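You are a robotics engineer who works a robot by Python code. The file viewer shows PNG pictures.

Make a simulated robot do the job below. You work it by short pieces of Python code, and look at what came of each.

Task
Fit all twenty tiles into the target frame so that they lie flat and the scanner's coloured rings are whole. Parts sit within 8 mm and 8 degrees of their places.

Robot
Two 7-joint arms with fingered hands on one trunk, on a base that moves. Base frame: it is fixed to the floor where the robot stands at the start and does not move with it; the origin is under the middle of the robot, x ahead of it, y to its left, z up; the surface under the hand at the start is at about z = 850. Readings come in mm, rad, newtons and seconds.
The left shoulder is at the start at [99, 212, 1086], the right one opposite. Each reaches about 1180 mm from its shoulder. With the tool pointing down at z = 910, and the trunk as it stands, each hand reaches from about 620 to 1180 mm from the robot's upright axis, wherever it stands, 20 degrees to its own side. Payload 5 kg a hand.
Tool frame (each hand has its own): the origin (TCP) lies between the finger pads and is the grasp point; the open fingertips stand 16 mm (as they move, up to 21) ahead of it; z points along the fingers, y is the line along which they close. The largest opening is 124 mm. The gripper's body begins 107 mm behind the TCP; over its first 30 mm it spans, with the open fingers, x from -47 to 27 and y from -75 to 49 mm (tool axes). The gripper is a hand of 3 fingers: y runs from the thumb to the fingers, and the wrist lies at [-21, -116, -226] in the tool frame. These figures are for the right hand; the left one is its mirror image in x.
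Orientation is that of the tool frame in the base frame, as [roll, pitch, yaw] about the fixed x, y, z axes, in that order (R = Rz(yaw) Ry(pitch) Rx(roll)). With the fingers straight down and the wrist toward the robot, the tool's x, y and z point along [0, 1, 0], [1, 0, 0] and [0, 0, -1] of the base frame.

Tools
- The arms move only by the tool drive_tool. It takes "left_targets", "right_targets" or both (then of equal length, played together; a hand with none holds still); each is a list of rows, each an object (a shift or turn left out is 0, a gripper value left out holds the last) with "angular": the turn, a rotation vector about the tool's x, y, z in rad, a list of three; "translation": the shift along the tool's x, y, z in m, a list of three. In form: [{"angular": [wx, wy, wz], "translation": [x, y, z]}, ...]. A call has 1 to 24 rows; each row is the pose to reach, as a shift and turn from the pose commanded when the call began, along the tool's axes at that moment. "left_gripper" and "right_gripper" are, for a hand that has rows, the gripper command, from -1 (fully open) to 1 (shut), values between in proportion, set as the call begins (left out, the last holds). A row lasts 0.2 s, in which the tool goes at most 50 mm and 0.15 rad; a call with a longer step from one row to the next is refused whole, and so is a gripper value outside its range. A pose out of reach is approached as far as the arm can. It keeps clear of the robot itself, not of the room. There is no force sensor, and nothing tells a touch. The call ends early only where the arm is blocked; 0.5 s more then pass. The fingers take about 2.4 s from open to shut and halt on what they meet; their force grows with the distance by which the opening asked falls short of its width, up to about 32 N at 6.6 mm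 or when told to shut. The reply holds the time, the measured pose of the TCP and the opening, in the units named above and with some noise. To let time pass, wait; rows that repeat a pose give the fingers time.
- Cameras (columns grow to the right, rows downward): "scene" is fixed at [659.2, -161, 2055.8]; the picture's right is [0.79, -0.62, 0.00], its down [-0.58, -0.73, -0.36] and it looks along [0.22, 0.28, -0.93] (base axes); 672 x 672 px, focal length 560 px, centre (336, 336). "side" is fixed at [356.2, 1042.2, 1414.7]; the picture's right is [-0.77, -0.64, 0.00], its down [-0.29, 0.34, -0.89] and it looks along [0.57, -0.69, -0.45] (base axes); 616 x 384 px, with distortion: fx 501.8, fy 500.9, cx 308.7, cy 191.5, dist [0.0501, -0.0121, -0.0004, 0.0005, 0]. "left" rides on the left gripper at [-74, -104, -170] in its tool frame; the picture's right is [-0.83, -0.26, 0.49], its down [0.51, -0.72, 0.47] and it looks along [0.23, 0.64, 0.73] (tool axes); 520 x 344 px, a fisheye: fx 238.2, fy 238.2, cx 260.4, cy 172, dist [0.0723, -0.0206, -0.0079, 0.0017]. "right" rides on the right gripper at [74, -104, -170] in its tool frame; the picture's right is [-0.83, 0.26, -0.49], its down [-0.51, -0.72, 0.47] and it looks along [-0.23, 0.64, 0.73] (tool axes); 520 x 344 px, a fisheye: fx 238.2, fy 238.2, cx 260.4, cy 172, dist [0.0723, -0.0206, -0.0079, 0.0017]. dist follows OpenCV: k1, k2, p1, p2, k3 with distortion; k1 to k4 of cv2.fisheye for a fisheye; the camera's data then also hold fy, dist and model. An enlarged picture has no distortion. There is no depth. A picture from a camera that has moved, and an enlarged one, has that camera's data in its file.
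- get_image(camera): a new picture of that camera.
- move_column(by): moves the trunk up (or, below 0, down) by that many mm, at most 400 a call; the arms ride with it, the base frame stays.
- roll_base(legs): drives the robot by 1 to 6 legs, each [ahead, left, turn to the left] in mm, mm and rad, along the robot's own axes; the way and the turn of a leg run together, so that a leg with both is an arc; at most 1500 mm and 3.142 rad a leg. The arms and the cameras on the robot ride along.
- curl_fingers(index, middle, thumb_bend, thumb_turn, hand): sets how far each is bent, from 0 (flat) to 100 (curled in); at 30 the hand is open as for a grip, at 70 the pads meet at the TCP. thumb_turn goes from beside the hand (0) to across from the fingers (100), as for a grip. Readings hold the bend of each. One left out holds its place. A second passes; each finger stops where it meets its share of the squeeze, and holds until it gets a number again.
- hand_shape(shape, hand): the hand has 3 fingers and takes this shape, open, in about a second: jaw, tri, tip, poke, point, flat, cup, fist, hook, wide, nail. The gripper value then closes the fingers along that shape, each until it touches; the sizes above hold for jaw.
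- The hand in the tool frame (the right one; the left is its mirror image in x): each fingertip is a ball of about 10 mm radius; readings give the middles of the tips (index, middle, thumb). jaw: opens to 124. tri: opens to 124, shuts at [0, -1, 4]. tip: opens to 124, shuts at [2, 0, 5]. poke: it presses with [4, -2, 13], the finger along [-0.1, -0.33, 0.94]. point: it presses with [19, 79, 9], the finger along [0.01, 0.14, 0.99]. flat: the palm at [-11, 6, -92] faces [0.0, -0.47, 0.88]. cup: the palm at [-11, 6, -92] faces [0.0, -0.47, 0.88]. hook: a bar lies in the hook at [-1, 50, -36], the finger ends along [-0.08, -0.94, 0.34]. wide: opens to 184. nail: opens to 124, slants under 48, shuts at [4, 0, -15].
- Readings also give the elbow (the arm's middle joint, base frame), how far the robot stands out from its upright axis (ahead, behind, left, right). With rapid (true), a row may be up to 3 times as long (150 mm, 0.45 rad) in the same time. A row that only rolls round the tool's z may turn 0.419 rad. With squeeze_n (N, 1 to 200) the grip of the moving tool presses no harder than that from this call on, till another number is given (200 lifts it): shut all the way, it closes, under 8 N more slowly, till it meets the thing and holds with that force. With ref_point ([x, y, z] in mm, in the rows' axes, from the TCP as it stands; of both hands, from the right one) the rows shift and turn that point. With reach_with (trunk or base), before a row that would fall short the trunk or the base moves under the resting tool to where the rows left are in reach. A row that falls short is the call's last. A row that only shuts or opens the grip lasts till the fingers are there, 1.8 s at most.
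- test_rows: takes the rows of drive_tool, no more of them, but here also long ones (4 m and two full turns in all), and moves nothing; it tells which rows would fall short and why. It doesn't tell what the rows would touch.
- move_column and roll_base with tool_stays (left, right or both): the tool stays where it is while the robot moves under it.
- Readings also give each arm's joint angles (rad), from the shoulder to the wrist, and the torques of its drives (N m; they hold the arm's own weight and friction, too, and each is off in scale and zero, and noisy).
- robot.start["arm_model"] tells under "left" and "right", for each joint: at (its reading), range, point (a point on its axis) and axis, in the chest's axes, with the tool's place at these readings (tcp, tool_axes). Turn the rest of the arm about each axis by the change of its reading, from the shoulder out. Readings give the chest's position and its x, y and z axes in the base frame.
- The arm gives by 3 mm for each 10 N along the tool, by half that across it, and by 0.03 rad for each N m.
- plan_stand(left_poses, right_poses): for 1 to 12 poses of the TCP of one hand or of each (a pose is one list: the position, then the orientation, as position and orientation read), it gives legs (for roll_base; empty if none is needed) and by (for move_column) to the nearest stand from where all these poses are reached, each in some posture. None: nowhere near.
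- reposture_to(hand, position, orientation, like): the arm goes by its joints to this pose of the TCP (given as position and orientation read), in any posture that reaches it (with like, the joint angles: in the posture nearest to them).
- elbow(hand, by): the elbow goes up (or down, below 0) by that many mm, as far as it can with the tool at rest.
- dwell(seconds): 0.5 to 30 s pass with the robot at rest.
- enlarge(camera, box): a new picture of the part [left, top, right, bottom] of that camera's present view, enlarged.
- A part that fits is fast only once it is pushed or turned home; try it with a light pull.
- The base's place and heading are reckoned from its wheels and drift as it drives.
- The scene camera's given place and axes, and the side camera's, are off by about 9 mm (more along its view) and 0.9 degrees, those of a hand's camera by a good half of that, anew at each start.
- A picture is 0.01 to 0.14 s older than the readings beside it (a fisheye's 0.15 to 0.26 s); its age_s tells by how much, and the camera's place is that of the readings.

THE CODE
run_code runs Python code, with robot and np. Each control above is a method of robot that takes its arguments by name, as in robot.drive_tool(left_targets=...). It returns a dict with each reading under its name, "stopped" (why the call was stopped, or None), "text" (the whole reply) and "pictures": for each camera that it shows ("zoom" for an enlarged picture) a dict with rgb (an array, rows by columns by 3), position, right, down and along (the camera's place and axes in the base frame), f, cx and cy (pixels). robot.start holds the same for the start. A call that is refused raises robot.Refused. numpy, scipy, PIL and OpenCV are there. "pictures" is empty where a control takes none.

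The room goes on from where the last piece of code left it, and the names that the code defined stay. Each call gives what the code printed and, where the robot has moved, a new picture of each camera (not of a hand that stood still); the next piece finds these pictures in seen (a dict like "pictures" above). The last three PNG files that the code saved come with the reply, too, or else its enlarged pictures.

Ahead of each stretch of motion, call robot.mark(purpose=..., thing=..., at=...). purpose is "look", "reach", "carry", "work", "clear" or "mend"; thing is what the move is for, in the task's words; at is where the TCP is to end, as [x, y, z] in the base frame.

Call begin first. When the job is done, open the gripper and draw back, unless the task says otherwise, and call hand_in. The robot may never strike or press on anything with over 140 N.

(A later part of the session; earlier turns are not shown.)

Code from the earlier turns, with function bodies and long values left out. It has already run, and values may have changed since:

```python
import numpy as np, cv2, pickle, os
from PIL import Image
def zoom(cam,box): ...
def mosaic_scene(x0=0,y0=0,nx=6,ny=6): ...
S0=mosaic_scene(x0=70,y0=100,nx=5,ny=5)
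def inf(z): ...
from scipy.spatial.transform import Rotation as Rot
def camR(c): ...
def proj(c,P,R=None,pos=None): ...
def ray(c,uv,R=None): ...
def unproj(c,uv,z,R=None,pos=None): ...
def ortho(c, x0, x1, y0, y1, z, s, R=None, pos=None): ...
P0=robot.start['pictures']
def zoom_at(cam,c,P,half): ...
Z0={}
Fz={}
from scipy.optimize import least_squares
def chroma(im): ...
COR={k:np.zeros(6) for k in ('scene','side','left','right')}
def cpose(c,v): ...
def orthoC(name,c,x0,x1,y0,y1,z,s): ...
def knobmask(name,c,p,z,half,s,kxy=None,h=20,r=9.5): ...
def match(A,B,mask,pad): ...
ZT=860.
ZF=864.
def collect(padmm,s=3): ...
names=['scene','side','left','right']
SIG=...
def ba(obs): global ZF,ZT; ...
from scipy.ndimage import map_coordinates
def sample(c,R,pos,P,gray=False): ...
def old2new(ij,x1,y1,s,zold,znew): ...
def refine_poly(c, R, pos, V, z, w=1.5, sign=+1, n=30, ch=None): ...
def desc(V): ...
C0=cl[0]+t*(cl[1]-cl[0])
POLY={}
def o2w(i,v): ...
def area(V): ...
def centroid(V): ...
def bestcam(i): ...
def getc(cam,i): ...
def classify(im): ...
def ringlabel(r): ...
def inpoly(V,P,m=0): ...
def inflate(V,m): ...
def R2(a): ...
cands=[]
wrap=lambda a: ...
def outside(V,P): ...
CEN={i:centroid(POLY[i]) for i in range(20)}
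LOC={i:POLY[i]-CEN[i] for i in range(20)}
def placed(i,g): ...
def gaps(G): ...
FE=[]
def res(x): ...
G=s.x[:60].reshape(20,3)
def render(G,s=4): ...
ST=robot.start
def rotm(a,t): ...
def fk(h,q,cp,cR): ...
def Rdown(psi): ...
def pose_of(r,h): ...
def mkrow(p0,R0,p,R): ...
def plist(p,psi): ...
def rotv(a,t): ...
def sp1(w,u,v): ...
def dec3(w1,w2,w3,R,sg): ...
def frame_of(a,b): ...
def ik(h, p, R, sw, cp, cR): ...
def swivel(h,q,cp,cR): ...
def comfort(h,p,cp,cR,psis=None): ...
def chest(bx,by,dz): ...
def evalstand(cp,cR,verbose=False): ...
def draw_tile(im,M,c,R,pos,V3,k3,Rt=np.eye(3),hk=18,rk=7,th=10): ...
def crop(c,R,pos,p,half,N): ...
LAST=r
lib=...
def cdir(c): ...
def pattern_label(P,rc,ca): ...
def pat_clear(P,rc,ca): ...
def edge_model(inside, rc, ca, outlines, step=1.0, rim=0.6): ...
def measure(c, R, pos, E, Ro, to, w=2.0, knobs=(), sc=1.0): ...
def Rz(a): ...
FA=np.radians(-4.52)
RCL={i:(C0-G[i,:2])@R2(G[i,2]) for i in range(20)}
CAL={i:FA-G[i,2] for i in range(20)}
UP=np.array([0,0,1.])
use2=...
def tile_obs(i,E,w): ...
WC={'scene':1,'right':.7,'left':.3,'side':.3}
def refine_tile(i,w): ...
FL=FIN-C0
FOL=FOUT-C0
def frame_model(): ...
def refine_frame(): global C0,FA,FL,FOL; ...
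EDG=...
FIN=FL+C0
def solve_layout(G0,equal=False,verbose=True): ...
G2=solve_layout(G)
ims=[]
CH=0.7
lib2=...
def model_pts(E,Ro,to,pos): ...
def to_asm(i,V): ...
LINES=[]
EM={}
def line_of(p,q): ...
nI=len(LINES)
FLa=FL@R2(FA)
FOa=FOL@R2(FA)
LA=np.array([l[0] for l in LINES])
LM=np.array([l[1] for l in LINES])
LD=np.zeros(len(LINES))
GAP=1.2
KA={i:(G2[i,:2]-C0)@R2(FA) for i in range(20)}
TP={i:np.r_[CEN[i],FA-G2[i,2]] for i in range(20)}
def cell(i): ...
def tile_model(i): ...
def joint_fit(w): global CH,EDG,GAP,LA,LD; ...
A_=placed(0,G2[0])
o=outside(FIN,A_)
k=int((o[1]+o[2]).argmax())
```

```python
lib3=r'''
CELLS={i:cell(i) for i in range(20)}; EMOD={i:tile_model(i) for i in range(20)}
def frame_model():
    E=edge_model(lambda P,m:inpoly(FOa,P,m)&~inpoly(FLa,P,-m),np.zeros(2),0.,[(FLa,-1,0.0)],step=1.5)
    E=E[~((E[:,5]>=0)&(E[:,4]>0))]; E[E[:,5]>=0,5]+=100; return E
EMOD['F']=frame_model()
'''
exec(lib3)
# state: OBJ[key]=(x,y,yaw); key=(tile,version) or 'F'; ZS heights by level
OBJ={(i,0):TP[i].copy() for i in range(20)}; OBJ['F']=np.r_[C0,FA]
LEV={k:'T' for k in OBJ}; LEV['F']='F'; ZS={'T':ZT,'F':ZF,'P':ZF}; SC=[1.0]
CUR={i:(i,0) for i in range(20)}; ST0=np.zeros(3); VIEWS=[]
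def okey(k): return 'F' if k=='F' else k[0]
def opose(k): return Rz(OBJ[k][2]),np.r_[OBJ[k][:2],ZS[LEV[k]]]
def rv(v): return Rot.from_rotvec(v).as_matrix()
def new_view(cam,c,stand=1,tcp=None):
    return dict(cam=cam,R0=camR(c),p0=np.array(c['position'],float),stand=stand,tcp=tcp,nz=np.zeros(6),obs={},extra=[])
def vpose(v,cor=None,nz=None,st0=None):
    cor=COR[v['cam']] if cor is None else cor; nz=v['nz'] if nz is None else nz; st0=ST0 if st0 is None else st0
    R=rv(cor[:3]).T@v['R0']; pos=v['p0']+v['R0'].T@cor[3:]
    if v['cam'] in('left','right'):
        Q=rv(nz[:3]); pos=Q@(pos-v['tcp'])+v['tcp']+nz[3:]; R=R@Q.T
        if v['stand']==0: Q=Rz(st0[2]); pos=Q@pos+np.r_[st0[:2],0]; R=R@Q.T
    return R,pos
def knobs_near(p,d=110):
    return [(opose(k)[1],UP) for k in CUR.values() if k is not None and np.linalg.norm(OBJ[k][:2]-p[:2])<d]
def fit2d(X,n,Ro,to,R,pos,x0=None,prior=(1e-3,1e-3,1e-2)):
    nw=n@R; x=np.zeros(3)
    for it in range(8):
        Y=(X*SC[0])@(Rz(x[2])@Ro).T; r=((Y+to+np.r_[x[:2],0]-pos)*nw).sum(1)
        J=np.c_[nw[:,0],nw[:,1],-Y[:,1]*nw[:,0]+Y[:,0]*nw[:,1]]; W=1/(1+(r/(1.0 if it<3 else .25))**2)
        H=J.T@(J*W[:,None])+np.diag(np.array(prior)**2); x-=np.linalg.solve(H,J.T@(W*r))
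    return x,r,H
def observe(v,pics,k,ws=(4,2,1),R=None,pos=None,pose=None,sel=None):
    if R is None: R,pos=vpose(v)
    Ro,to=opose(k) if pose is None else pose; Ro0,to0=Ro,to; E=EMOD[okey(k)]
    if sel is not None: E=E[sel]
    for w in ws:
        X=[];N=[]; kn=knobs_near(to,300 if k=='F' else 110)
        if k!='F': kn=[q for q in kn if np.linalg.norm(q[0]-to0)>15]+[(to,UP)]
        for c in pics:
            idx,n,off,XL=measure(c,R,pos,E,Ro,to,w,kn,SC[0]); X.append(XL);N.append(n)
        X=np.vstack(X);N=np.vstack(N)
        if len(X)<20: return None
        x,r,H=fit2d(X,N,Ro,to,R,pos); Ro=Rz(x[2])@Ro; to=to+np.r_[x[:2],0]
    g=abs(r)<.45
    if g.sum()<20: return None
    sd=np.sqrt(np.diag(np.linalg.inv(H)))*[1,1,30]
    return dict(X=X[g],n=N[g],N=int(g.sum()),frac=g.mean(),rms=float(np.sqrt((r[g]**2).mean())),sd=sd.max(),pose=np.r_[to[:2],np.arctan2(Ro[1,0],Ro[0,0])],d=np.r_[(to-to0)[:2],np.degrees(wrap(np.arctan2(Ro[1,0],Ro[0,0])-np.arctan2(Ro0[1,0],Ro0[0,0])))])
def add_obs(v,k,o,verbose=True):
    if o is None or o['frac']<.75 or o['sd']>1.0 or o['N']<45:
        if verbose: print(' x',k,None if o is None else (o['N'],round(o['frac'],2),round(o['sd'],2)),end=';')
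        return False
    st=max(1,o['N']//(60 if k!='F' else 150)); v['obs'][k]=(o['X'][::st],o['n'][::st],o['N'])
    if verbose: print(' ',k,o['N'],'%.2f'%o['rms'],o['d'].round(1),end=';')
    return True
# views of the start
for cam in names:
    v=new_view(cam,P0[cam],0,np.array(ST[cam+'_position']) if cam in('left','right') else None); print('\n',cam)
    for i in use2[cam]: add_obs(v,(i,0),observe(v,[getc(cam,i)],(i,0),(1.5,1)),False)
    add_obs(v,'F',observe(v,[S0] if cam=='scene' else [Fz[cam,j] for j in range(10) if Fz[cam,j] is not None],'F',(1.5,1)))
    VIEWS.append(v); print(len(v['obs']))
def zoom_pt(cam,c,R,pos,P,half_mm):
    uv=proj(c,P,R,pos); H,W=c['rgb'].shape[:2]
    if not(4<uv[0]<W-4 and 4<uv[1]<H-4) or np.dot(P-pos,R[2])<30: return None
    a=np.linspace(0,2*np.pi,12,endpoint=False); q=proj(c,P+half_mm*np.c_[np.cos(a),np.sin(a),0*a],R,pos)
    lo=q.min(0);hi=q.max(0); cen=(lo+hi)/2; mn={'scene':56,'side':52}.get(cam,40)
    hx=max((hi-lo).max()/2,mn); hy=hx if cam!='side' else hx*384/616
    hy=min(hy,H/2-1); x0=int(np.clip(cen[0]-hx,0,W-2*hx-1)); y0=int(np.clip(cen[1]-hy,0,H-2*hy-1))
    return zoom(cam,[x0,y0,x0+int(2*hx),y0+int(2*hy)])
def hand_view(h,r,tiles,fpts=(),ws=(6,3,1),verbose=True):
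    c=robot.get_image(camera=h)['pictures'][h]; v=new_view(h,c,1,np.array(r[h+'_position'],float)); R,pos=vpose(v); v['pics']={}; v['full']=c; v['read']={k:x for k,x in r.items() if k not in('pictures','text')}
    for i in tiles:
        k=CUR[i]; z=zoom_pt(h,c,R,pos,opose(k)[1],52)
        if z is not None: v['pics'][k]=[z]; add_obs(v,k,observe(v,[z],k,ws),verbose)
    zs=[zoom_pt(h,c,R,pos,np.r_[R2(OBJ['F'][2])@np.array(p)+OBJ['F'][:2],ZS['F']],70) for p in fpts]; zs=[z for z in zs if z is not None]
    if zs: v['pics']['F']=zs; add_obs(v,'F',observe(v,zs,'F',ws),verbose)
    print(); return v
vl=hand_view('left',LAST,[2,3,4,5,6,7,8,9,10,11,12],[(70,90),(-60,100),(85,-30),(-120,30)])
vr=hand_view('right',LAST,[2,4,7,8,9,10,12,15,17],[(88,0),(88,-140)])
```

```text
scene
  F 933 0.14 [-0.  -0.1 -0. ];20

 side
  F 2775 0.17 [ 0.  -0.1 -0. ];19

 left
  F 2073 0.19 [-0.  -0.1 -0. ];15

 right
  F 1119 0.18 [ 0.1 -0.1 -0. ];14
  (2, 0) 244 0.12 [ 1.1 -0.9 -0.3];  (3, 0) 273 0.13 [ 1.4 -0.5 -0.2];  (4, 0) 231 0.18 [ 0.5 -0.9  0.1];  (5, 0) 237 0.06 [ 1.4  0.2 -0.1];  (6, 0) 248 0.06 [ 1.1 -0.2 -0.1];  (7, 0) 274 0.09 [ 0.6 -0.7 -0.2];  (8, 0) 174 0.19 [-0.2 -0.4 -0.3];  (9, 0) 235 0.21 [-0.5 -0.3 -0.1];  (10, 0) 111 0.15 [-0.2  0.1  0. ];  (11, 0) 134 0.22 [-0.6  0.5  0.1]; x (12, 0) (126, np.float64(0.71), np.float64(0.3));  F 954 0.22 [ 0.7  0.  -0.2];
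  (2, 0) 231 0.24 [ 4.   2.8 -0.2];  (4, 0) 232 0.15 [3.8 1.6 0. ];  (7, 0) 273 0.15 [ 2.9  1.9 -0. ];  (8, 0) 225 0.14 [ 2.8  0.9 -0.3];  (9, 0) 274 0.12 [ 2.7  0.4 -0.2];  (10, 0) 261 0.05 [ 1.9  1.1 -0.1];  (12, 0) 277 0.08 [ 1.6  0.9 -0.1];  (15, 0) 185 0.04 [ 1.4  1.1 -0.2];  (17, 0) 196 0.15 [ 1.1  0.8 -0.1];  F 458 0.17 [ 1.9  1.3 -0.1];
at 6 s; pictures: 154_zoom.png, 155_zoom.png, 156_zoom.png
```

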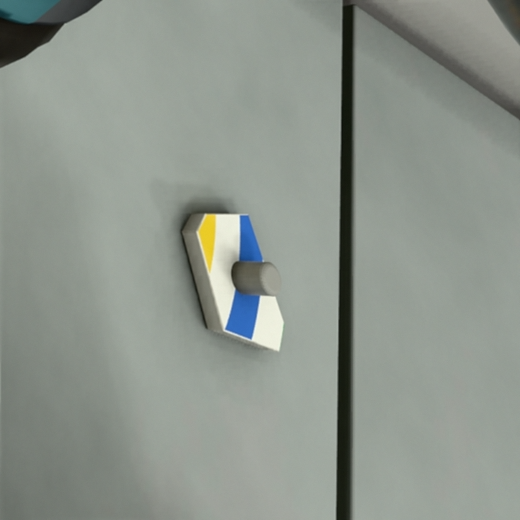

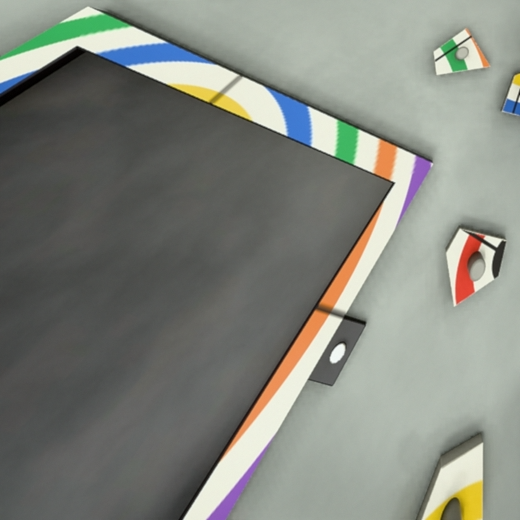

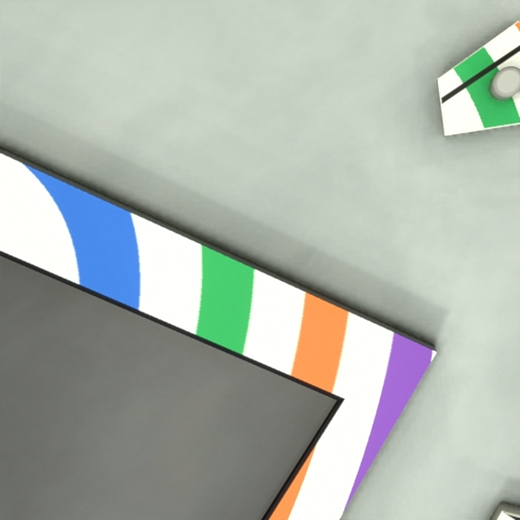

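```python
lib4=r'''
NZS=np.r_[[0.0012]*3,[0.55]*3]
def BA(verbose=True,iters=4):
    global ST0
    ix={};n=0
    def al(k,m):
        nonlocal n; ix[k]=np.arange(n,n+m); n+=m
    for c in names: al(('c',c),6)
    al('st0',3); al('sc',1)
    for l in ZS: al(('z',l),1)
    for k in OBJ: al(('o',k),3)
    for j,v in enumerate(VIEWS):
        if v['cam'] in('left','right'): al(('v',j),6)
    for it in range(iters):
        H=np.zeros((n,n)); g=np.zeros(n); tot=[]
        def acc(cols,J,r,W):
            H[np.ix_(cols,cols)]+=J.T@(J*W[:,None]); g[cols]+=J.T@(W*r)
        def prior(cols,val,sig): H[cols,cols]+=1/np.asarray(sig)**2; g[cols]+=val/np.asarray(sig)**2
        for j,v in enumerate(VIEWS):
            hand=v['cam'] in('left','right'); x0=np.r_[COR[v['cam']],v['nz'],ST0]
            act=list(range(6))+(list(range(6,12)) if hand else [])+(list(range(12,15)) if hand and v['stand']==0 else [])
            cols=np.r_[ix['c',v['cam']],ix['v',j] if hand else [],ix['st0'] if hand and v['stand']==0 else []].astype(int)
            R,pos=vpose(v); PP=[]
            for a in act:
                x=x0.copy(); x[a]+=1e-5; PP.append(vpose(v,x[:6],x[6:12],x[12:]))
            for k,(X,N,cnt) in v['obs'].items():
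                Ro,to=opose(k); Y=X@Ro.T; Pw=Y*SC[0]+to; nw=N@R; r=((Pw-pos)*nw).sum(1)
                J=np.stack([(((Pw-p2)*(N@R2_)).sum(1)-r)/1e-5 for R2_,p2 in PP],1)
                J=np.c_[J,nw[:,0],nw[:,1],-Y[:,1]*nw[:,0]+Y[:,0]*nw[:,1],nw[:,2],(Y*nw).sum(1)]
                sig=0.1*np.sqrt(len(r)/(6 if k!='F' else 14)); W=1/sig**2/(1+(r/(3 if it<2 else .3))**2)
                acc(np.r_[cols,ix['o',k],ix['z',LEV[k]],ix['sc']],J,r,W); tot.append(r)
            for f in v['extra']:
                r=f(R,pos,v,v['nz']); Jx=[]
                for a,(R2_,p2) in zip(act,PP):
                    x=x0.copy(); x[a]+=1e-5; Jx.append((f(R2_,p2,v,x[6:12])-r)/1e-5)
                acc(cols,np.stack(Jx,1),r,1/(1+(r/2.5)**2))
            if hand: prior(ix['v',j],v['nz'],NZS)
        for c in names: prior(ix['c',c],COR[c],SIG[c])
        prior(ix['st0'],ST0,[3,3,.006]); prior(ix['sc'],SC[0]-1,.02); prior(ix['z','T'],ZS['T']-861,10)
        cols=np.r_[ix['z','P'],ix['z','F']]; acc(cols,np.array([[1.,-1]]),np.array([ZS['P']-ZS['F']]),np.array([1/9.]))
        H[np.arange(n),np.arange(n)]+=1e-6
        Cv=np.linalg.inv(H); d=-Cv@g
        for c in names: COR[c]=COR[c]+d[ix['c',c]]
        ST0=ST0+d[ix['st0']]; SC[0]+=d[ix['sc']][0]
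        for l in ZS: ZS[l]+=d[ix['z',l]][0]
        for k in OBJ: OBJ[k]=OBJ[k]+d[ix['o',k]]
        for j,v in enumerate(VIEWS):
            if ('v',j) in ix: v['nz']=v['nz']+d[ix['v',j]]
    sd=np.sqrt(np.diag(Cv))
    print('BA rms %.3f'%np.sqrt((np.concatenate(tot)**2).mean()),'Z',{l:round(ZS[l],2) for l in ZS},'sdZ %.2f'%sd[ix['z','T']][0],'sc %.4f'%SC[0],'F',OBJ['F'][:2].round(2),np.degrees(OBJ['F'][2]).round(2),sd[ix['o','F']][:2].round(2))
    if verbose:
        for c in names: print(' ',c,np.degrees(COR[c][:3]).round(2),COR[c][3:].round(1),sd[ix['c',c]][3:].round(1))
        print('  st0',ST0.round(3))
'''
exec(lib4)
VIEWS+=[vl,vr]; BA()
for v in VIEWS[2:]: print(v['cam'],(v['nz']*[1e3,1e3,1e3,1,1,1]).round(1))
def tips_world(r,h): p,R=pose_of(r,h); return np.array(r[h+'_fingertips'])@R.T+p
def show_tips(cam,h,r,v,N=600,half=None,which=(0,1,2)):
    c=robot.get_image(camera=cam)['pictures'][cam]; R,pos=vpose(v,nz=np.zeros(6)); T=tips_world(r,h); out=[]
    for grp in which:
        cen=T[list(grp)].mean(0); z=zoom_pt(cam,c,R,pos,cen,40)
        if z is None: out.append((np.zeros((N,N,3),np.uint8),None,None)); continue
        im,M=crop(z,R,pos,cen,half or 36,N)
        for t in T:
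            d=(t-pos)/np.linalg.norm(t-pos); e1=np.cross(d,UP); e1/=np.linalg.norm(e1); e2=np.cross(d,e1); a=np.linspace(0,2*np.pi,60)[:,None]
            q=proj(z,t+10*(np.cos(a)*e1+np.sin(a)*e2),R,pos)-.5; q=np.c_[q,np.ones(60)]@M.T
            cv2.polylines(im,[np.round(q*8).astype(np.int32)],True,(255,255,0),1,cv2.LINE_AA,3)
        out.append((im,M,z))
    return out
W2=((0,1),(2,))
tA=show_tips('left','left',LAST,vl,which=W2); tB=show_tips('right','right',LAST,vr,which=W2); tC=show_tips('scene','left',LAST,VIEWS[0],which=W2); tD=show_tips('side','left',LAST,VIEWS[1],which=((0,1),))
Image.fromarray(np.vstack([np.hstack([tA[0][0],tB[0][0],tD[0][0]]),np.hstack([tA[1][0],tB[1][0],tC[0][0]])])).save('o.png')
```

```text
BA rms 0.147 Z {'T': np.float64(868.92), 'F': np.float64(874.81), 'P': np.float64(874.81)} sdZ 3.22 sc 0.9860 F [755.96 218.66] -4.58 [2.26 1.95]
  scene [-0.64 -0.12  0.2 ] [ -6.7 -12.9   5.7] [2.6 2.  4.7]
  side [ 0.41  0.09 -0.47] [ 1.6 -9.4 18.6] [3.1 2.5 4.5]
  left [-0.08  0.03  0.04] [-0.4 -2.   6.7] [2.  2.  2.7]
  right [-0.11 -0.25 -0.63] [-1.4  6.7 -2.2] [2.2 2.  2.8]
  st0 [ 4.083e+00  3.279e+00 -1.000e-03]
left [ 0.8  0.5 -0.5  0.1 -0.2  0.1]
right [ 1.4 -1.1 -0.   0.   0.3  0.4]
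left [-0.8 -0.4  0.5  0.   0.2 -0.1]
right [-1.5  1.2  0.5 -0.2 -0.4 -0.5]
at 6 s; pictures: o.png
```

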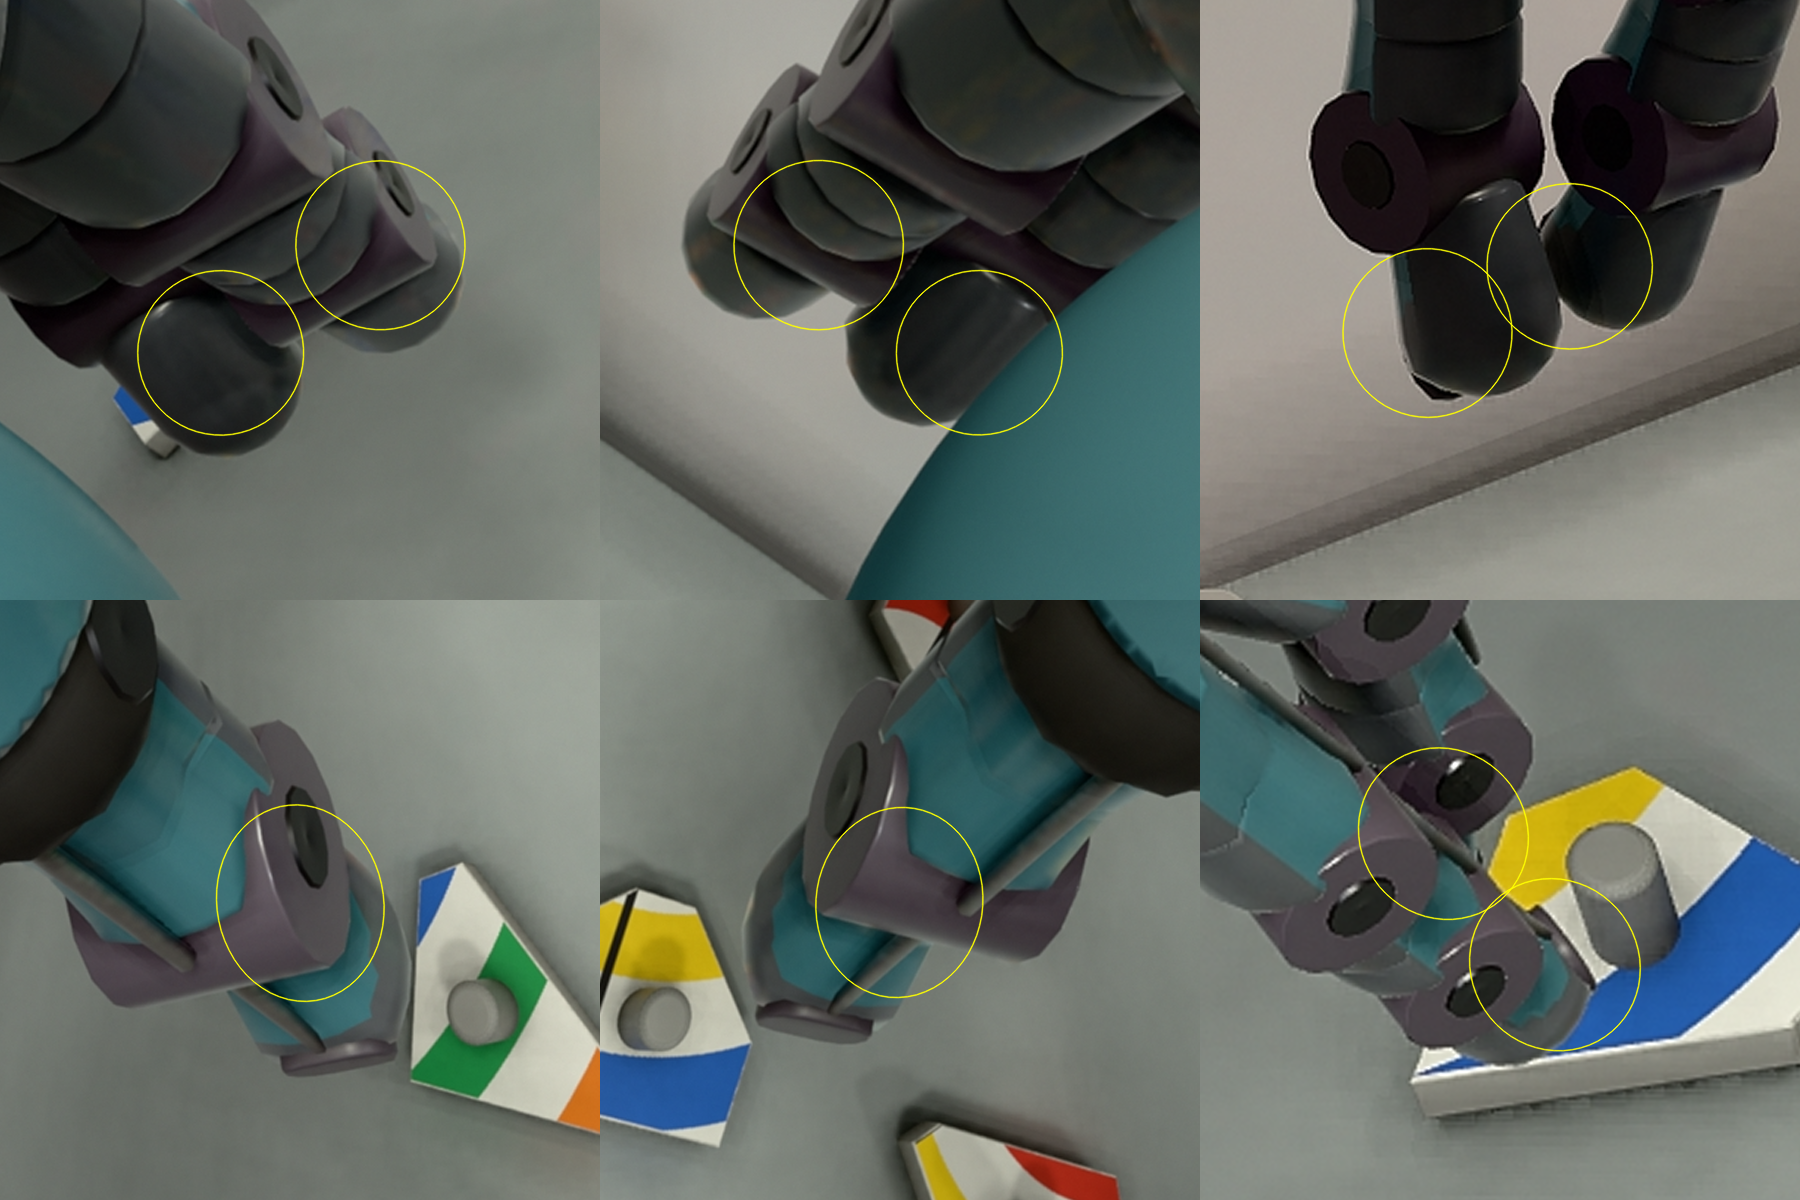

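```python
lib4=lib4.replace("nw[:,2],(Y*nw).sum(1)]","nw[:,2],(Y*nw).sum(1)-r/SC[0]]"); exec(lib4)
def tip_circle(z,M,cen,rad,a0,a1,N=600):
    im=cv2.warpAffine(z['rgb'],M,(N,N),flags=cv2.INTER_CUBIC); Y=cv2.GaussianBlur(im.astype(np.float32).mean(-1),(0,0),1.2)
    a=np.radians(np.linspace(a0,a1,40)); rr=np.arange(rad-16,rad+16,.25); d=np.c_[np.cos(a),np.sin(a)]
    Q=np.array(cen)+d[:,None,:]*rr[None,:,None]; I=map_coordinates(Y,[Q[...,1],Q[...,0]],order=1); g=np.gradient(I,axis=1); j=g.argmax(1)
    P=Q[np.arange(40),j]; Mi=cv2.invertAffineTransform(M); uv=np.c_[P,np.ones(40)]@Mi.T+.5
    for p in P: cv2.circle(im,(int(p[0]),int(p[1])),2,(255,0,255),-1)
    dc=np.c_[(uv[:,0]-z['cx'])/z['f'],(uv[:,1]-z['cy'])/z['f'],np.ones(40)]; dc/=np.linalg.norm(dc,axis=1)[:,None]
    return dc,im
TIPS=[];ims=[]
for nm,t,h,specs in (('left',tA,'left',[(1,(213,372),85,15,140),(0,(385,272),80,-20,120)]),('right',tB,'right',[(1,(330,340),85,75,200),(0,(165,238),80,55,200)]),('side',tD,'left',[(0,(280,315),80,-10,100),(1,(425,248),80,20,140)])):
    for f,cen,rad,a0,a1 in specs:
        dc,im=tip_circle(t[0][2],t[0][1],cen,rad,a0,a1); ims.append(im); TIPS.append((nm,h,f,dc))
        v={'left':vl,'right':vr,'side':VIEWS[1]}[nm]; R,pos=vpose(v); T=tips_world(LAST,h)[f]; Tc=R@(T-pos); e1=np.cross(Tc,[0,1,0]); e1/=np.linalg.norm(e1); e2=np.cross(Tc/np.linalg.norm(Tc),e1)
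        s=least_squares(lambda x:np.linalg.norm(np.cross(dc,Tc+x[0]*e1+x[1]*e2),axis=1)-x[2],[0,0,10],loss='soft_l1',f_scale=.1); print(nm,f,s.x.round(2),s.fun.std().round(2))
Image.fromarray(np.vstack([np.hstack(ims[0::2]),np.hstack(ims[1::2])])).save('o.png')
```

```text
left 1 [-0.04 -3.03  9.65] 0.1
left 0 [-0.01 -3.41  9.45] 0.05
right 1 [6.46 0.38 9.82] 0.13
right 0 [6.72 0.08 9.46] 0.08
side 0 [10.59 -6.22  9.52] 0.06
side 1 [-23.01   9.73   9.15] 0.06
at 6 s; pictures: o.png
```

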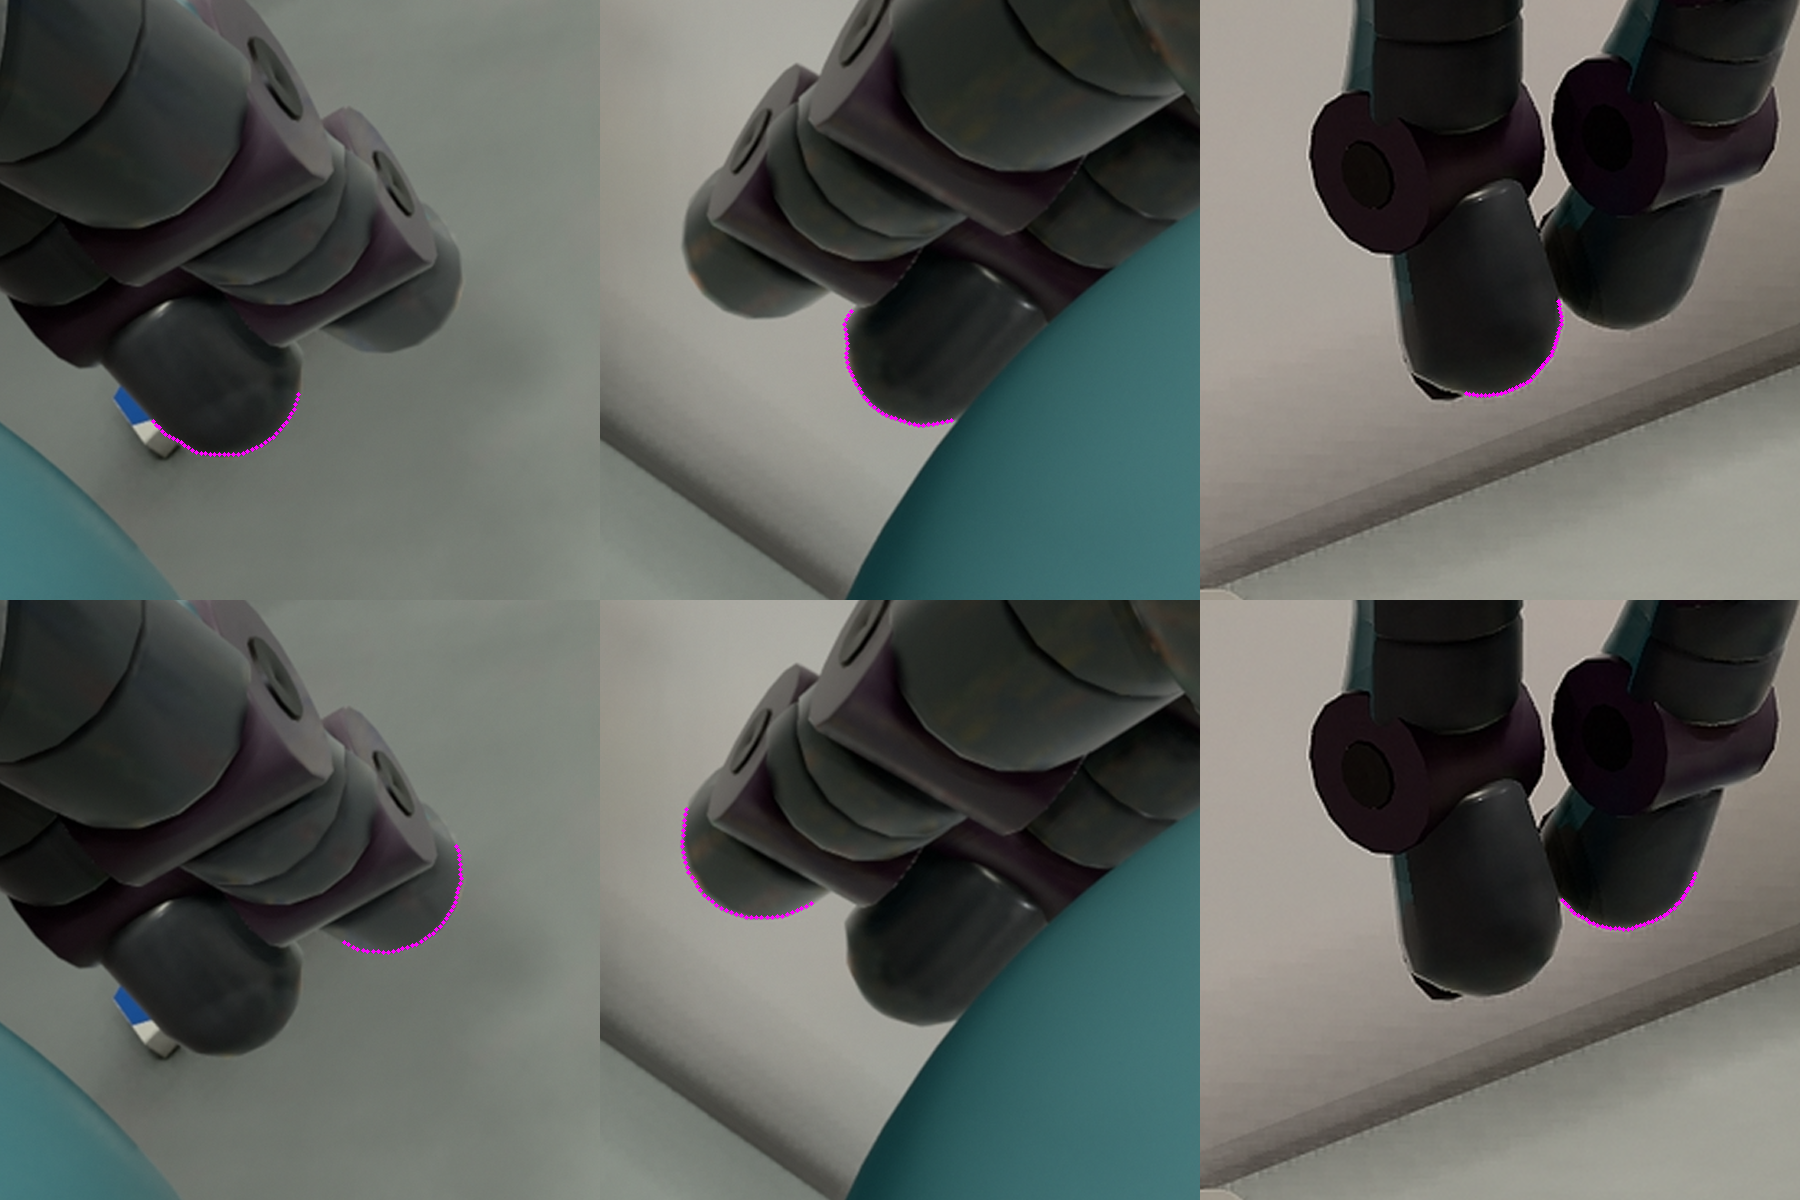

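```python
def ball_dir(dc,dist,r=9.6):
    m=dc.mean(0); m/=np.linalg.norm(m); e1=np.cross(m,[0,1,0]); e1/=np.linalg.norm(e1); e2=np.cross(m,e1)
    s=least_squares(lambda x:np.linalg.norm(np.cross(dc,dist*m+x[0]*e1+x[1]*e2),axis=1)-r,[0,0],loss='soft_l1',f_scale=.1)
    d=dist*m+s.x[0]*e1+s.x[1]*e2; return d/np.linalg.norm(d)
def mk_extra(T,d,sig,own):
    e1=np.cross(d,[0,1,0]); e1/=np.linalg.norm(e1); e2=np.cross(d,e1)
    def f(R,pos,v,nz):
        Tw=rv(nz[:3])@(T-v['tcp'])+v['tcp']+nz[3:] if own else T
        q=R@(Tw-pos); return np.array([q@e1,q@e2])/sig
    return f
for v in VIEWS: v['extra']=[]
for nm,h,f,dc in TIPS:
    if nm=='side': f=1-f
    v={'left':vl,'right':vr,'side':VIEWS[1]}[nm]; R,pos=vpose(v); T=tips_world(LAST,h)[f]
    v['extra'].append(mk_extra(T,ball_dir(dc,np.linalg.norm(T-pos)),0.35 if nm!='side' else 1.0,nm!='side'))
BA(iters=8)
for v in VIEWS:
    R,pos=vpose(v); print(v['cam'],(v['nz']*[1e3,1e3,1e3,1,1,1]).round(1),[f(R,pos,v,v['nz']).round(1) for f in v['extra']])
```

```text
BA rms 0.150 Z {'T': np.float64(860.85), 'F': np.float64(866.85), 'P': np.float64(866.85)} sdZ 0.87 sc 1.0033 F [759.81 215.18] -4.82 [0.63 0.54]
  scene [-0.64 -0.04  0.42] [ -0.3 -10.8  -8.6] [1.1 0.6 1.4]
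  side [ 0.41  0.3  -0.37] [-6.6 -6.7  9.8] [1.3 0.6 1.3]
  left [0.03 0.14 0.21] [-1.2 -4.3  9.8] [0.4 0.3 0.8]
  right [-0.22 -0.14 -0.46] [5.  6.6 3.2] [0.4 0.3 0.9]
  st0 [-1.640e-01  1.538e+00 -1.000e-03]
scene [0. 0. 0. 0. 0. 0.] []
side [0. 0. 0. 0. 0. 0.] [array([ 0.4, -0.1]), array([ 0.6, -0.1])]
left [ 0.8  0.6 -0.5 -0.1 -0.1  0.1] []
right [ 1.5 -1.  -0.1  0.1  0.2  0.5] []
left [-0.8 -0.3  0.5  0.   0.4 -0.2] [array([ 0.5, -0.3]), array([-0.6,  0.9])]
right [-1.4  1.2  0.5 -0.  -0.3 -0.5] [array([-0.6, -0.3]), array([0.7, 0.1])]
at 6 s; pictures: none, as the robot has not moved
```

```python
def wall_img(v,pics,a,b,ztop,s=16,z0=-22,z1=4):
    R,pos=vpose(v); ln=np.linalg.norm(b-a); u=np.arange(0,ln,1/s*2); zz=np.arange(z1,z0,-1/s)
    P=np.concatenate([np.broadcast_to(a+u[:,None]*(b-a)/ln,(len(zz),len(u),2)),np.broadcast_to((ztop+zz)[:,None,None],(len(zz),len(u),1))],-1)
    out=np.zeros(P.shape,np.float32)
    for c in pics:
        I=sample(c,R,pos,P); m=I.min(-1)>=0; out[m]=I[m]
    im=(255*(out/255)**.55).astype(np.uint8)
    for d in (0,5,10,12,15): im[int((z1+d)*s),:25]=(255,0,0) if d in(0,10) else (0,255,255)
    return im[:,:400] if im.shape[1]>=400 else np.pad(im,((0,0),(0,400-im.shape[1]),(0,0)))
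def world_poly(k,V=None): return (CELLS[k[0]] if V is None else V)*SC[0]@R2(OBJ[k][2]).T+OBJ[k][:2]
FW=world_poly('F',FLa); FOW=world_poly('F',FOa)
sp=[Fz['side',j] for j in range(10) if Fz['side',j] is not None]; lp=[Fz['left',j] for j in range(10) if Fz['left',j] is not None]
ims=[wall_img(VIEWS[1],sp,FW[3],FW[2],ZS['F']),wall_img(VIEWS[1],sp,FW[3],FW[4],ZS['F']),wall_img(VIEWS[2],lp,FW[3],FW[4],ZS['F']),wall_img(VIEWS[1],sp,FOW[4],FOW[0],ZS['F'])]
for v,pics,i in ((VIEWS[1],[Z0['side',1]],1),(VIEWS[1],[Z0['side',6]],6),(vl,vl['pics'][3,0],3),(vl,vl['pics'][7,0],7)):
    V=world_poly((i,0)); R,pos=vpose(v); e=int(outside(V,pos[:2]).argmax()); a,b=V[e],V[(e+1)%len(V)]; t=(b-a)/np.linalg.norm(b-a)
    ims.append(wall_img(v,pics,a-6*t,b+6*t,ZS['T']))
Image.fromarray(np.vstack([np.hstack(ims[:4]),np.hstack(ims[4:])])).save('o.png')
```

```text
at 6 s; pictures: o.png
```

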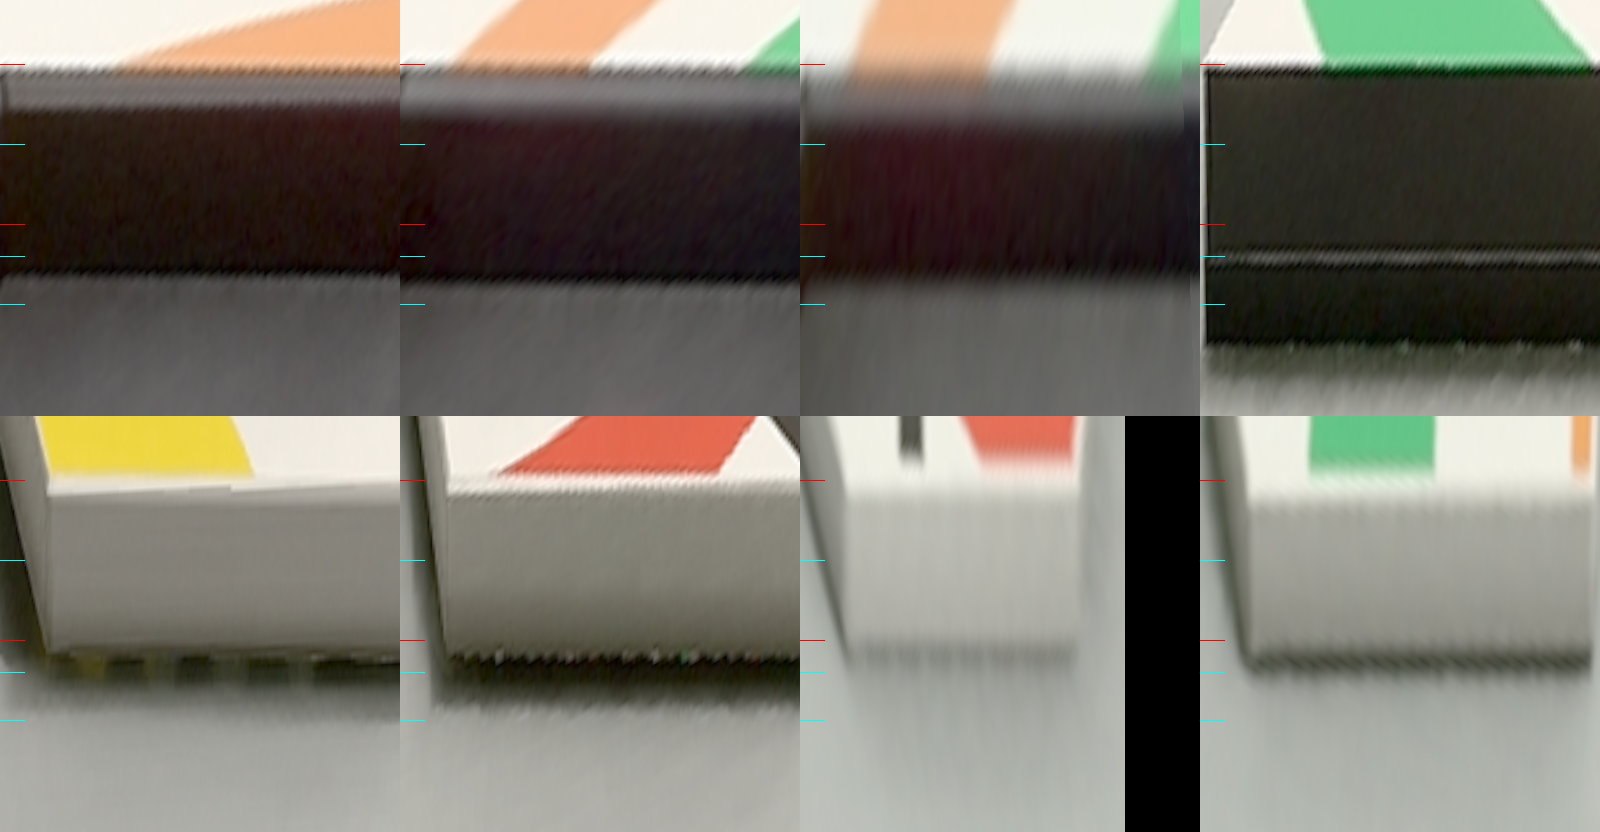

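```python
def wall_profile(v,pics,k):
    R,pos=vpose(v); a,b=FW[k],FW[(k+1)%5]; ln=np.linalg.norm(b-a); t=(b-a)/ln; n=-np.array([t[1],-t[0]])
    res=[]
    for u0 in ((.2,.5,.8) if ln>100 else (.5,)):
        u=np.linspace(u0*ln-10,u0*ln+10,41); o=np.arange(-2,34,.05)
        P=np.concatenate([a+u[:,None,None]*t+o[None,:,None]*n,np.full((41,len(o),1),ZS['F'])],-1)
        best=None
        for c in pics:
            I=sample(c,R,pos,P)
            if I.min()>=0 and (best is None or c['f']>best[0]): best=(c['f'],I)
        if best is None: continue
        y=np.sqrt(best[1].mean((0,2))); g=cv2.GaussianBlur(np.gradient(y)[None],(0,0),2.5)[0]
        pk=[(round(o[j],2),round(g[j]*100)) for j in range(2,len(o)-2) if abs(g[j])>=abs(g[j-1]) and abs(g[j])>abs(g[j+1]) and abs(g[j])>.03]
        m=a+u0*ln*t; sl=np.dot(pos[:2]-m,n)/(pos[2]-ZS['F'])
        print(v['cam'],'wall',k,'slope %.3f'%sl,[(float(p),int(q)) for p,q in pk])
for k in range(5): wall_profile(VIEWS[0],[S0],k)
for k in (2,3): wall_profile(VIEWS[1],sp,k)
rp=[Fz['right',j] for j in range(10) if Fz['right',j] is not None]
for k in range(5): wall_profile(VIEWS[3],rp,k)
for k in range(5): wall_profile(vr,vr['pics']['F'],k)
for k in range(5): wall_profile(vl,vl['pics']['F'],k)
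```

```text
scene wall 0 slope 0.292 [(0.05, -75), (1.85, -20), (4.15, -9), (4.8, 55), (5.5, -3)]
scene wall 1 slope 0.043 [(0.05, -81), (1.15, -16), (1.85, 41)]
scene wall 1 slope 0.043 [(0.1, -86), (1.15, -17), (1.85, 48), (2.5, -3)]
scene wall 1 slope 0.043 [(-0.6, 4), (0.05, -73), (0.7, 5), (1.25, -21), (1.85, 52), (2.5, -3)]
scene wall 2 slope -0.171 [(0.15, -87), (1.1, 45), (1.7, -3)]
scene wall 2 slope -0.171 [(-0.55, 4), (0.15, -65), (1.15, 49), (1.8, -3)]
scene wall 2 slope -0.171 [(-0.5, 4), (0.2, -65), (1.2, 43), (1.85, -3)]
scene wall 3 slope 0.118 [(-0.65, 6), (0.05, -59), (0.7, 7), (1.5, -18), (2.15, -10), (2.75, 62), (3.45, -3)]
scene wall 3 slope 0.118 [(0.1, -76), (0.75, 4), (1.55, -17), (2.15, -9), (2.8, 55), (3.45, -3)]
scene wall 3 slope 0.118 [(0.15, -80), (0.85, 5), (1.6, -25), (2.8, 51)]
scene wall 4 slope 0.399 [(0.05, -42), (2.15, -28), (5.4, -8), (6.1, 56), (6.9, -3)]
scene wall 4 slope 0.399 [(0.0, -30), (2.2, -24), (5.45, -9), (6.1, 56), (6.9, -3)]
scene wall 4 slope 0.399 [(0.0, -35), (1.95, -30), (5.45, -10), (6.1, 57), (6.85, -3)]
side wall 2 slope 1.744 [(0.15, -38), (1.2, 5), (3.4, -14), (21.05, -5), (22.05, 22)]
side wall 2 slope 1.744 [(-0.9, 4), (0.4, -28), (1.4, 8), (2.35, -4), (3.85, -13), (21.4, -5), (22.45, 22)]
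side wall 2 slope 1.744 [(-0.9, 3), (0.4, -27), (1.4, 5), (2.2, -4), (4.3, -17), (21.45, -5), (22.45, 20)]
side wall 3 slope 0.975 [(-0.75, 7), (0.15, -44), (0.9, 11), (2.45, -15), (3.15, -13), (12.3, -8), (13.0, 34)]
side wall 3 slope 0.975 [(-0.7, 4), (0.15, -69), (0.8, 19), (1.35, -4), (2.35, -15), (3.15, -13), (12.3, -6), (12.95, 35)]
side wall 3 slope 0.975 [(-0.7, 4), (0.15, -74), (0.8, 19), (1.35, -6), (2.7, -24), (12.3, -7), (13.0, 39)]
right wall 2 slope -0.344 [(0.25, -39), (0.95, 21)]
right wall 2 slope -0.344 [(0.3, -35), (1.05, 13)]
right wall 3 slope 0.338 [(0.2, -29), (2.0, -16), (4.2, -3), (5.05, 30)]
right wall 3 slope 0.338 [(0.25, -41), (1.95, -14), (4.3, -4), (5.2, 25)]
right wall 3 slope 0.338 [(0.35, -39), (2.05, -14), (4.15, -4), (5.2, 21)]
right wall 4 slope 0.994 [(0.05, -16), (3.1, -15), (12.75, 23)]
right wall 4 slope 0.994 [(3.4, -11), (12.55, 11)]
right wall 2 slope 0.084 [(0.4, -24), (2.15, 17)]
right wall 2 slope 0.084 [(0.65, -21), (2.1, 16)]
right wall 3 slope -0.152 [(0.1, -56), (1.1, 46)]
right wall 3 slope -0.152 [(0.3, -37), (1.3, 16)]
right wall 3 slope -0.152 [(0.4, -41), (1.35, 10)]
left wall 0 slope -0.163 [(0.25, -51), (1.1, 22)]
left wall 1 slope 0.126 [(0.2, -41), (1.45, -7), (2.6, 21)]
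left wall 3 slope 0.341 [(0.3, -43), (2.0, -15), (4.4, -4), (5.25, 27)]
left wall 3 slope 0.341 [(0.15, -56), (1.95, -21), (4.5, -4), (5.2, 39)]
left wall 4 slope -0.270 [(0.2, -38), (0.95, 24)]
left wall 4 slope -0.270 [(0.15, -37), (0.95, 32)]
left wall 4 slope -0.270 [(0.1, -28), (0.95, 20)]
at 6 s; pictures: none, as the robot has not moved
```

```python
WALL=inflate(FLa,-1.3)
lib5=r'''
def grip_val(o): return float(1-2*o/124.)
def yaw_of(R): return np.arctan2(R[1,1],R[0,1])
def trap(n,r=2.0):
    # n rows, ramps of r rows each: fractions after each row
    t=np.linspace(0,n,n*50+1); v=np.minimum(1,np.minimum(t,n-t)/min(r,n/2)); s=np.r_[0,np.cumsum((v[1:]+v[:-1])/2)]; return (s/s[-1])[50::50]
def path(p0,a0,p1,a1,zc,lead=1,tail=2,up=3,down=4,vmax=44,wmax=0.146,ramp=2.0,bow=None):
    p0=np.asarray(p0,float);p1=np.asarray(p1,float); d=np.linalg.norm((p1-p0)[:2]); n=3
    while True:
        s=trap(n,ramp); ds=np.diff(np.r_[0,s]).max()
        if ds*d<=vmax and ds*abs(a1-a0)<=wmax and n+lead+tail>=up+down: break
        n+=1
    s=np.r_[np.zeros(lead),s,np.ones(tail)]; N=len(s)
    if zc is None:
        z=p0[2]+(p1[2]-p0[2])*trap(N,3)
    else:
        z=np.full(N,float(zc)); z[:up]=p0[2]+(zc-p0[2])*trap(up,1.5); z[N-down:]=zc+(p1[2]-zc)*trap(down,2)
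    P=np.c_[p0[:2]+s[:,None]*(p1-p0)[:2],z]
    if bow is not None: P[:,:2]+=4*(s*(1-s))[:,None]*np.asarray(bow)
    return [(P[k],a0+s[k]*(a1-a0)) for k in range(N)]
def rows_of(h,pl):
    p0,R0=CMD[h]; return [mkrow(p0,R0,p,Rdown(a) if np.isscalar(a) else a) for p,a in pl]
LOG=[]
def drive(h,pl,grip=None,squeeze=None,show=True):
    global LAST
    k=0
    while k<len(pl):
        seg=pl[k:k+24]; kw={h+'_targets':rows_of(h,seg)}
        if grip is not None and k==0: kw[h+'_gripper']=grip
        if squeeze is not None and k==0: kw['squeeze_n']=squeeze
        r=robot.drive_tool(**kw); LAST=r; k+=24; p,a=seg[-1]
        CMD[h]=(np.array(p,float),Rdown(a) if np.isscalar(a) else a)
        if np.isscalar(a): PSI[h]=a
        pm,Rm=pose_of(r,h); LOG.append((h,CMD[h],{a:b for a,b in r.items() if a!='pictures'}))
        if show or r['stopped']:
            print(h,'t %.1f'%r['clock'],'pos',pm.round(1),'err',(pm-CMD[h][0]).round(1),(Rot.from_matrix(Rm@CMD[h][1].T).as_rotvec()*1e3).round(1),'open',r[h+'_opening'],'elbow',np.round(r[h+'_elbow']),'q',np.round(r[h+'_joint angles'],2),'chest z',r['chest position'][2])
        if r['stopped']: print(r['text']); raise RuntimeError('stopped: %s'%r['stopped'])
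    return r
def test(h,pl):
    if len(pl)>24: pl=[pl[int(round(k))] for k in np.linspace(0,len(pl)-1,24)]
    r=robot.test_rows(**{h+'_targets':rows_of(h,pl)}); return r['text'].split('\n')[0]
def knob_in_tool(h): return KN[h]
def tcp_for(h,xy,psi,z): return np.r_[np.asarray(xy)-(Rdown(psi)@np.r_[KN[h],0])[:2],z]
'''
exec(lib5)
KN={'left':np.array([3.8,2.0]),'right':np.array([-3.8,2.0])}
# commanded pose, from test_rows' fingertips
def find_cmd(h):
    key=h+' fingertips at the last pose, as now bent (base frame)'; F=np.array(LAST[h+'_fingertips']); A=[];B=[]; rs=np.random.RandomState(1)
    for t in [(0,0,0),(200,0,100),(-200,0,100),(0,200,100),(0,-100,200),(100,100,200),(-100,100,0),(50,50,50)]:
        t=np.array(t)+rs.rand(3); r=robot.test_rows(**{h+'_targets':[{'translation':(t/1000).tolist()}]}); A.append(F+t); B.append(np.array(r[key]))
    A=np.vstack(A);B=np.vstack(B); Rr,_=Rot.align_vectors(B-B.mean(0),A-A.mean(0)); R=Rr.as_matrix(); p=B.mean(0)-R@A.mean(0)
    print(h,p.round(2),Rot.from_matrix(R@Rdown(0).T).as_rotvec().round(4),'res',(A@R.T+p-B).std().round(2)); return p,R
CMD={h:find_cmd(h) for h in ('left','right')}; PSI={h:yaw_of(CMD[h][1]) for h in CMD}
for v in (vl,vr): print(v['tcp']+v['nz'][3:])
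psi=np.radians(30); pg=tcp_for('left',OBJ[1,0][:2],psi,ZS['T']+17)
pl=path(CMD['left'][0],PSI['left'],pg+[0,0,30],psi,None,lead=0,tail=2,vmax=28)
print(len(pl),np.array([p for p,a in pl]).round())
D1=wrap(OBJ['F'][2]-OBJ[1,0][2]); print(np.degrees(D1))
pp=tcp_for('left',R2(OBJ['F'][2])@KA[1]+OBJ['F'][:2],psi+D1,890)
print(test('left',pl[::2]+[(pg,psi)]+path(pg,psi,pp,psi+D1,930)[::2]))
```

```text
left [ 807.78  506.05 1117.82] [-0.0003  0.0007 -0.002 ] res 0.38
right [ 9.92390e+02 -9.00000e-01  1.12093e+03] [-0.0008  0.     -0.0027] res 0.4
[ 806.93436166  506.4021627  1117.8691247 ]
[ 992.38572602   -1.74428805 1120.7292837 ]
12 [[ 812.  511. 1114.]
 [ 826.  526. 1102.]
 [ 845.  545. 1083.]
 [ 863.  564. 1059.]
 [ 882.  584. 1036.]
 [ 900.  603. 1013.]
 [ 919.  623.  990.]
 [ 937.  642.  966.]
 [ 951.  657.  943.]
 [ 956.  662.  923.]
 [ 956.  662.  912.]
 [ 956.  662.  908.]]
-156.03413371488634
every row is in reach
at 6 s; pictures: scene, side
```

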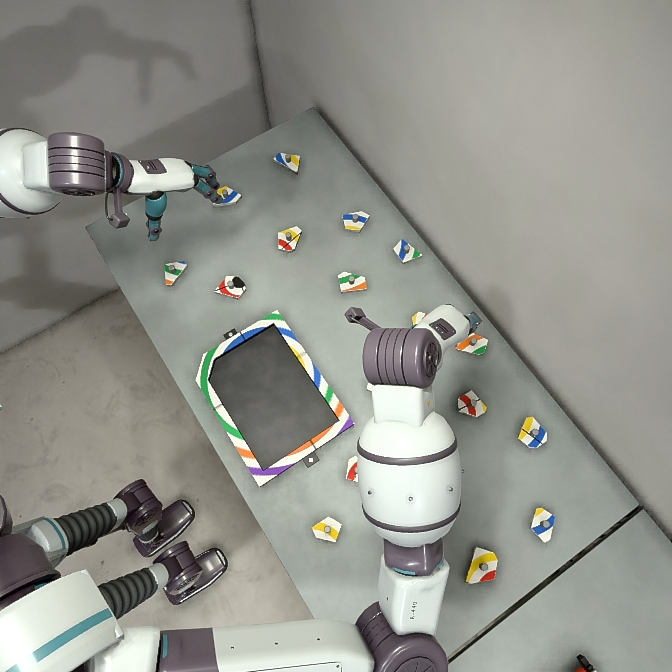

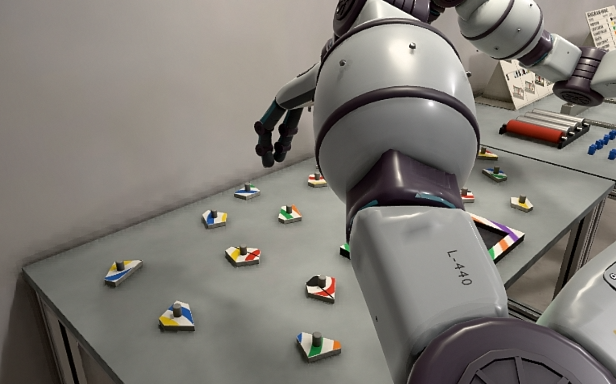

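```python
robot.mark(purpose='reach',thing='tile',at=pg.round().tolist())
r=drive('left',pl,grip=grip_val(22),squeeze=10)
print(r['left_fingertips'],r['left_bend'])
v=hand_view('left',r,[0,1,2,3,4,5,6,7],[(70,90),(-60,100)],ws=(4,2,1))
tA=show_tips('left','left',r,v,which=((0,1,2),),half=55,N=800); tD=show_tips('side','left',r,VIEWS[1],which=((0,1,2),),half=55,N=800)
Image.fromarray(np.hstack([tA[0][0],tD[0][0]])).save('o.png')
```

```text
left t 9.4 pos [955.8 662.1 907.9] err [0.2 0.4 0. ] [0.9 2.4 2.6] open 22.6 elbow [ 434.  780. 1076.] q [ 0.9   1.03 -0.48  1.79  0.6  -1.37  0.97] chest z 1291.8
[[-9.5, 18.2, 4.2], [15.2, 19.7, 4.6], [-0.5, -18.5, 3.5]] [66.0, 64.0, 63.0, 100.0]
  (0, 0) 229 0.08 [1.3 0.3 0.6];  (1, 0) 161 0.07 [ 1.3 -0.9  0.4];  (2, 0) 232 0.20 [3.8 0.2 0.5];  (3, 0) 263 0.13 [ 2.9 -0.7  0.4];
at 9 s; pictures: scene, left, side, o.png
```

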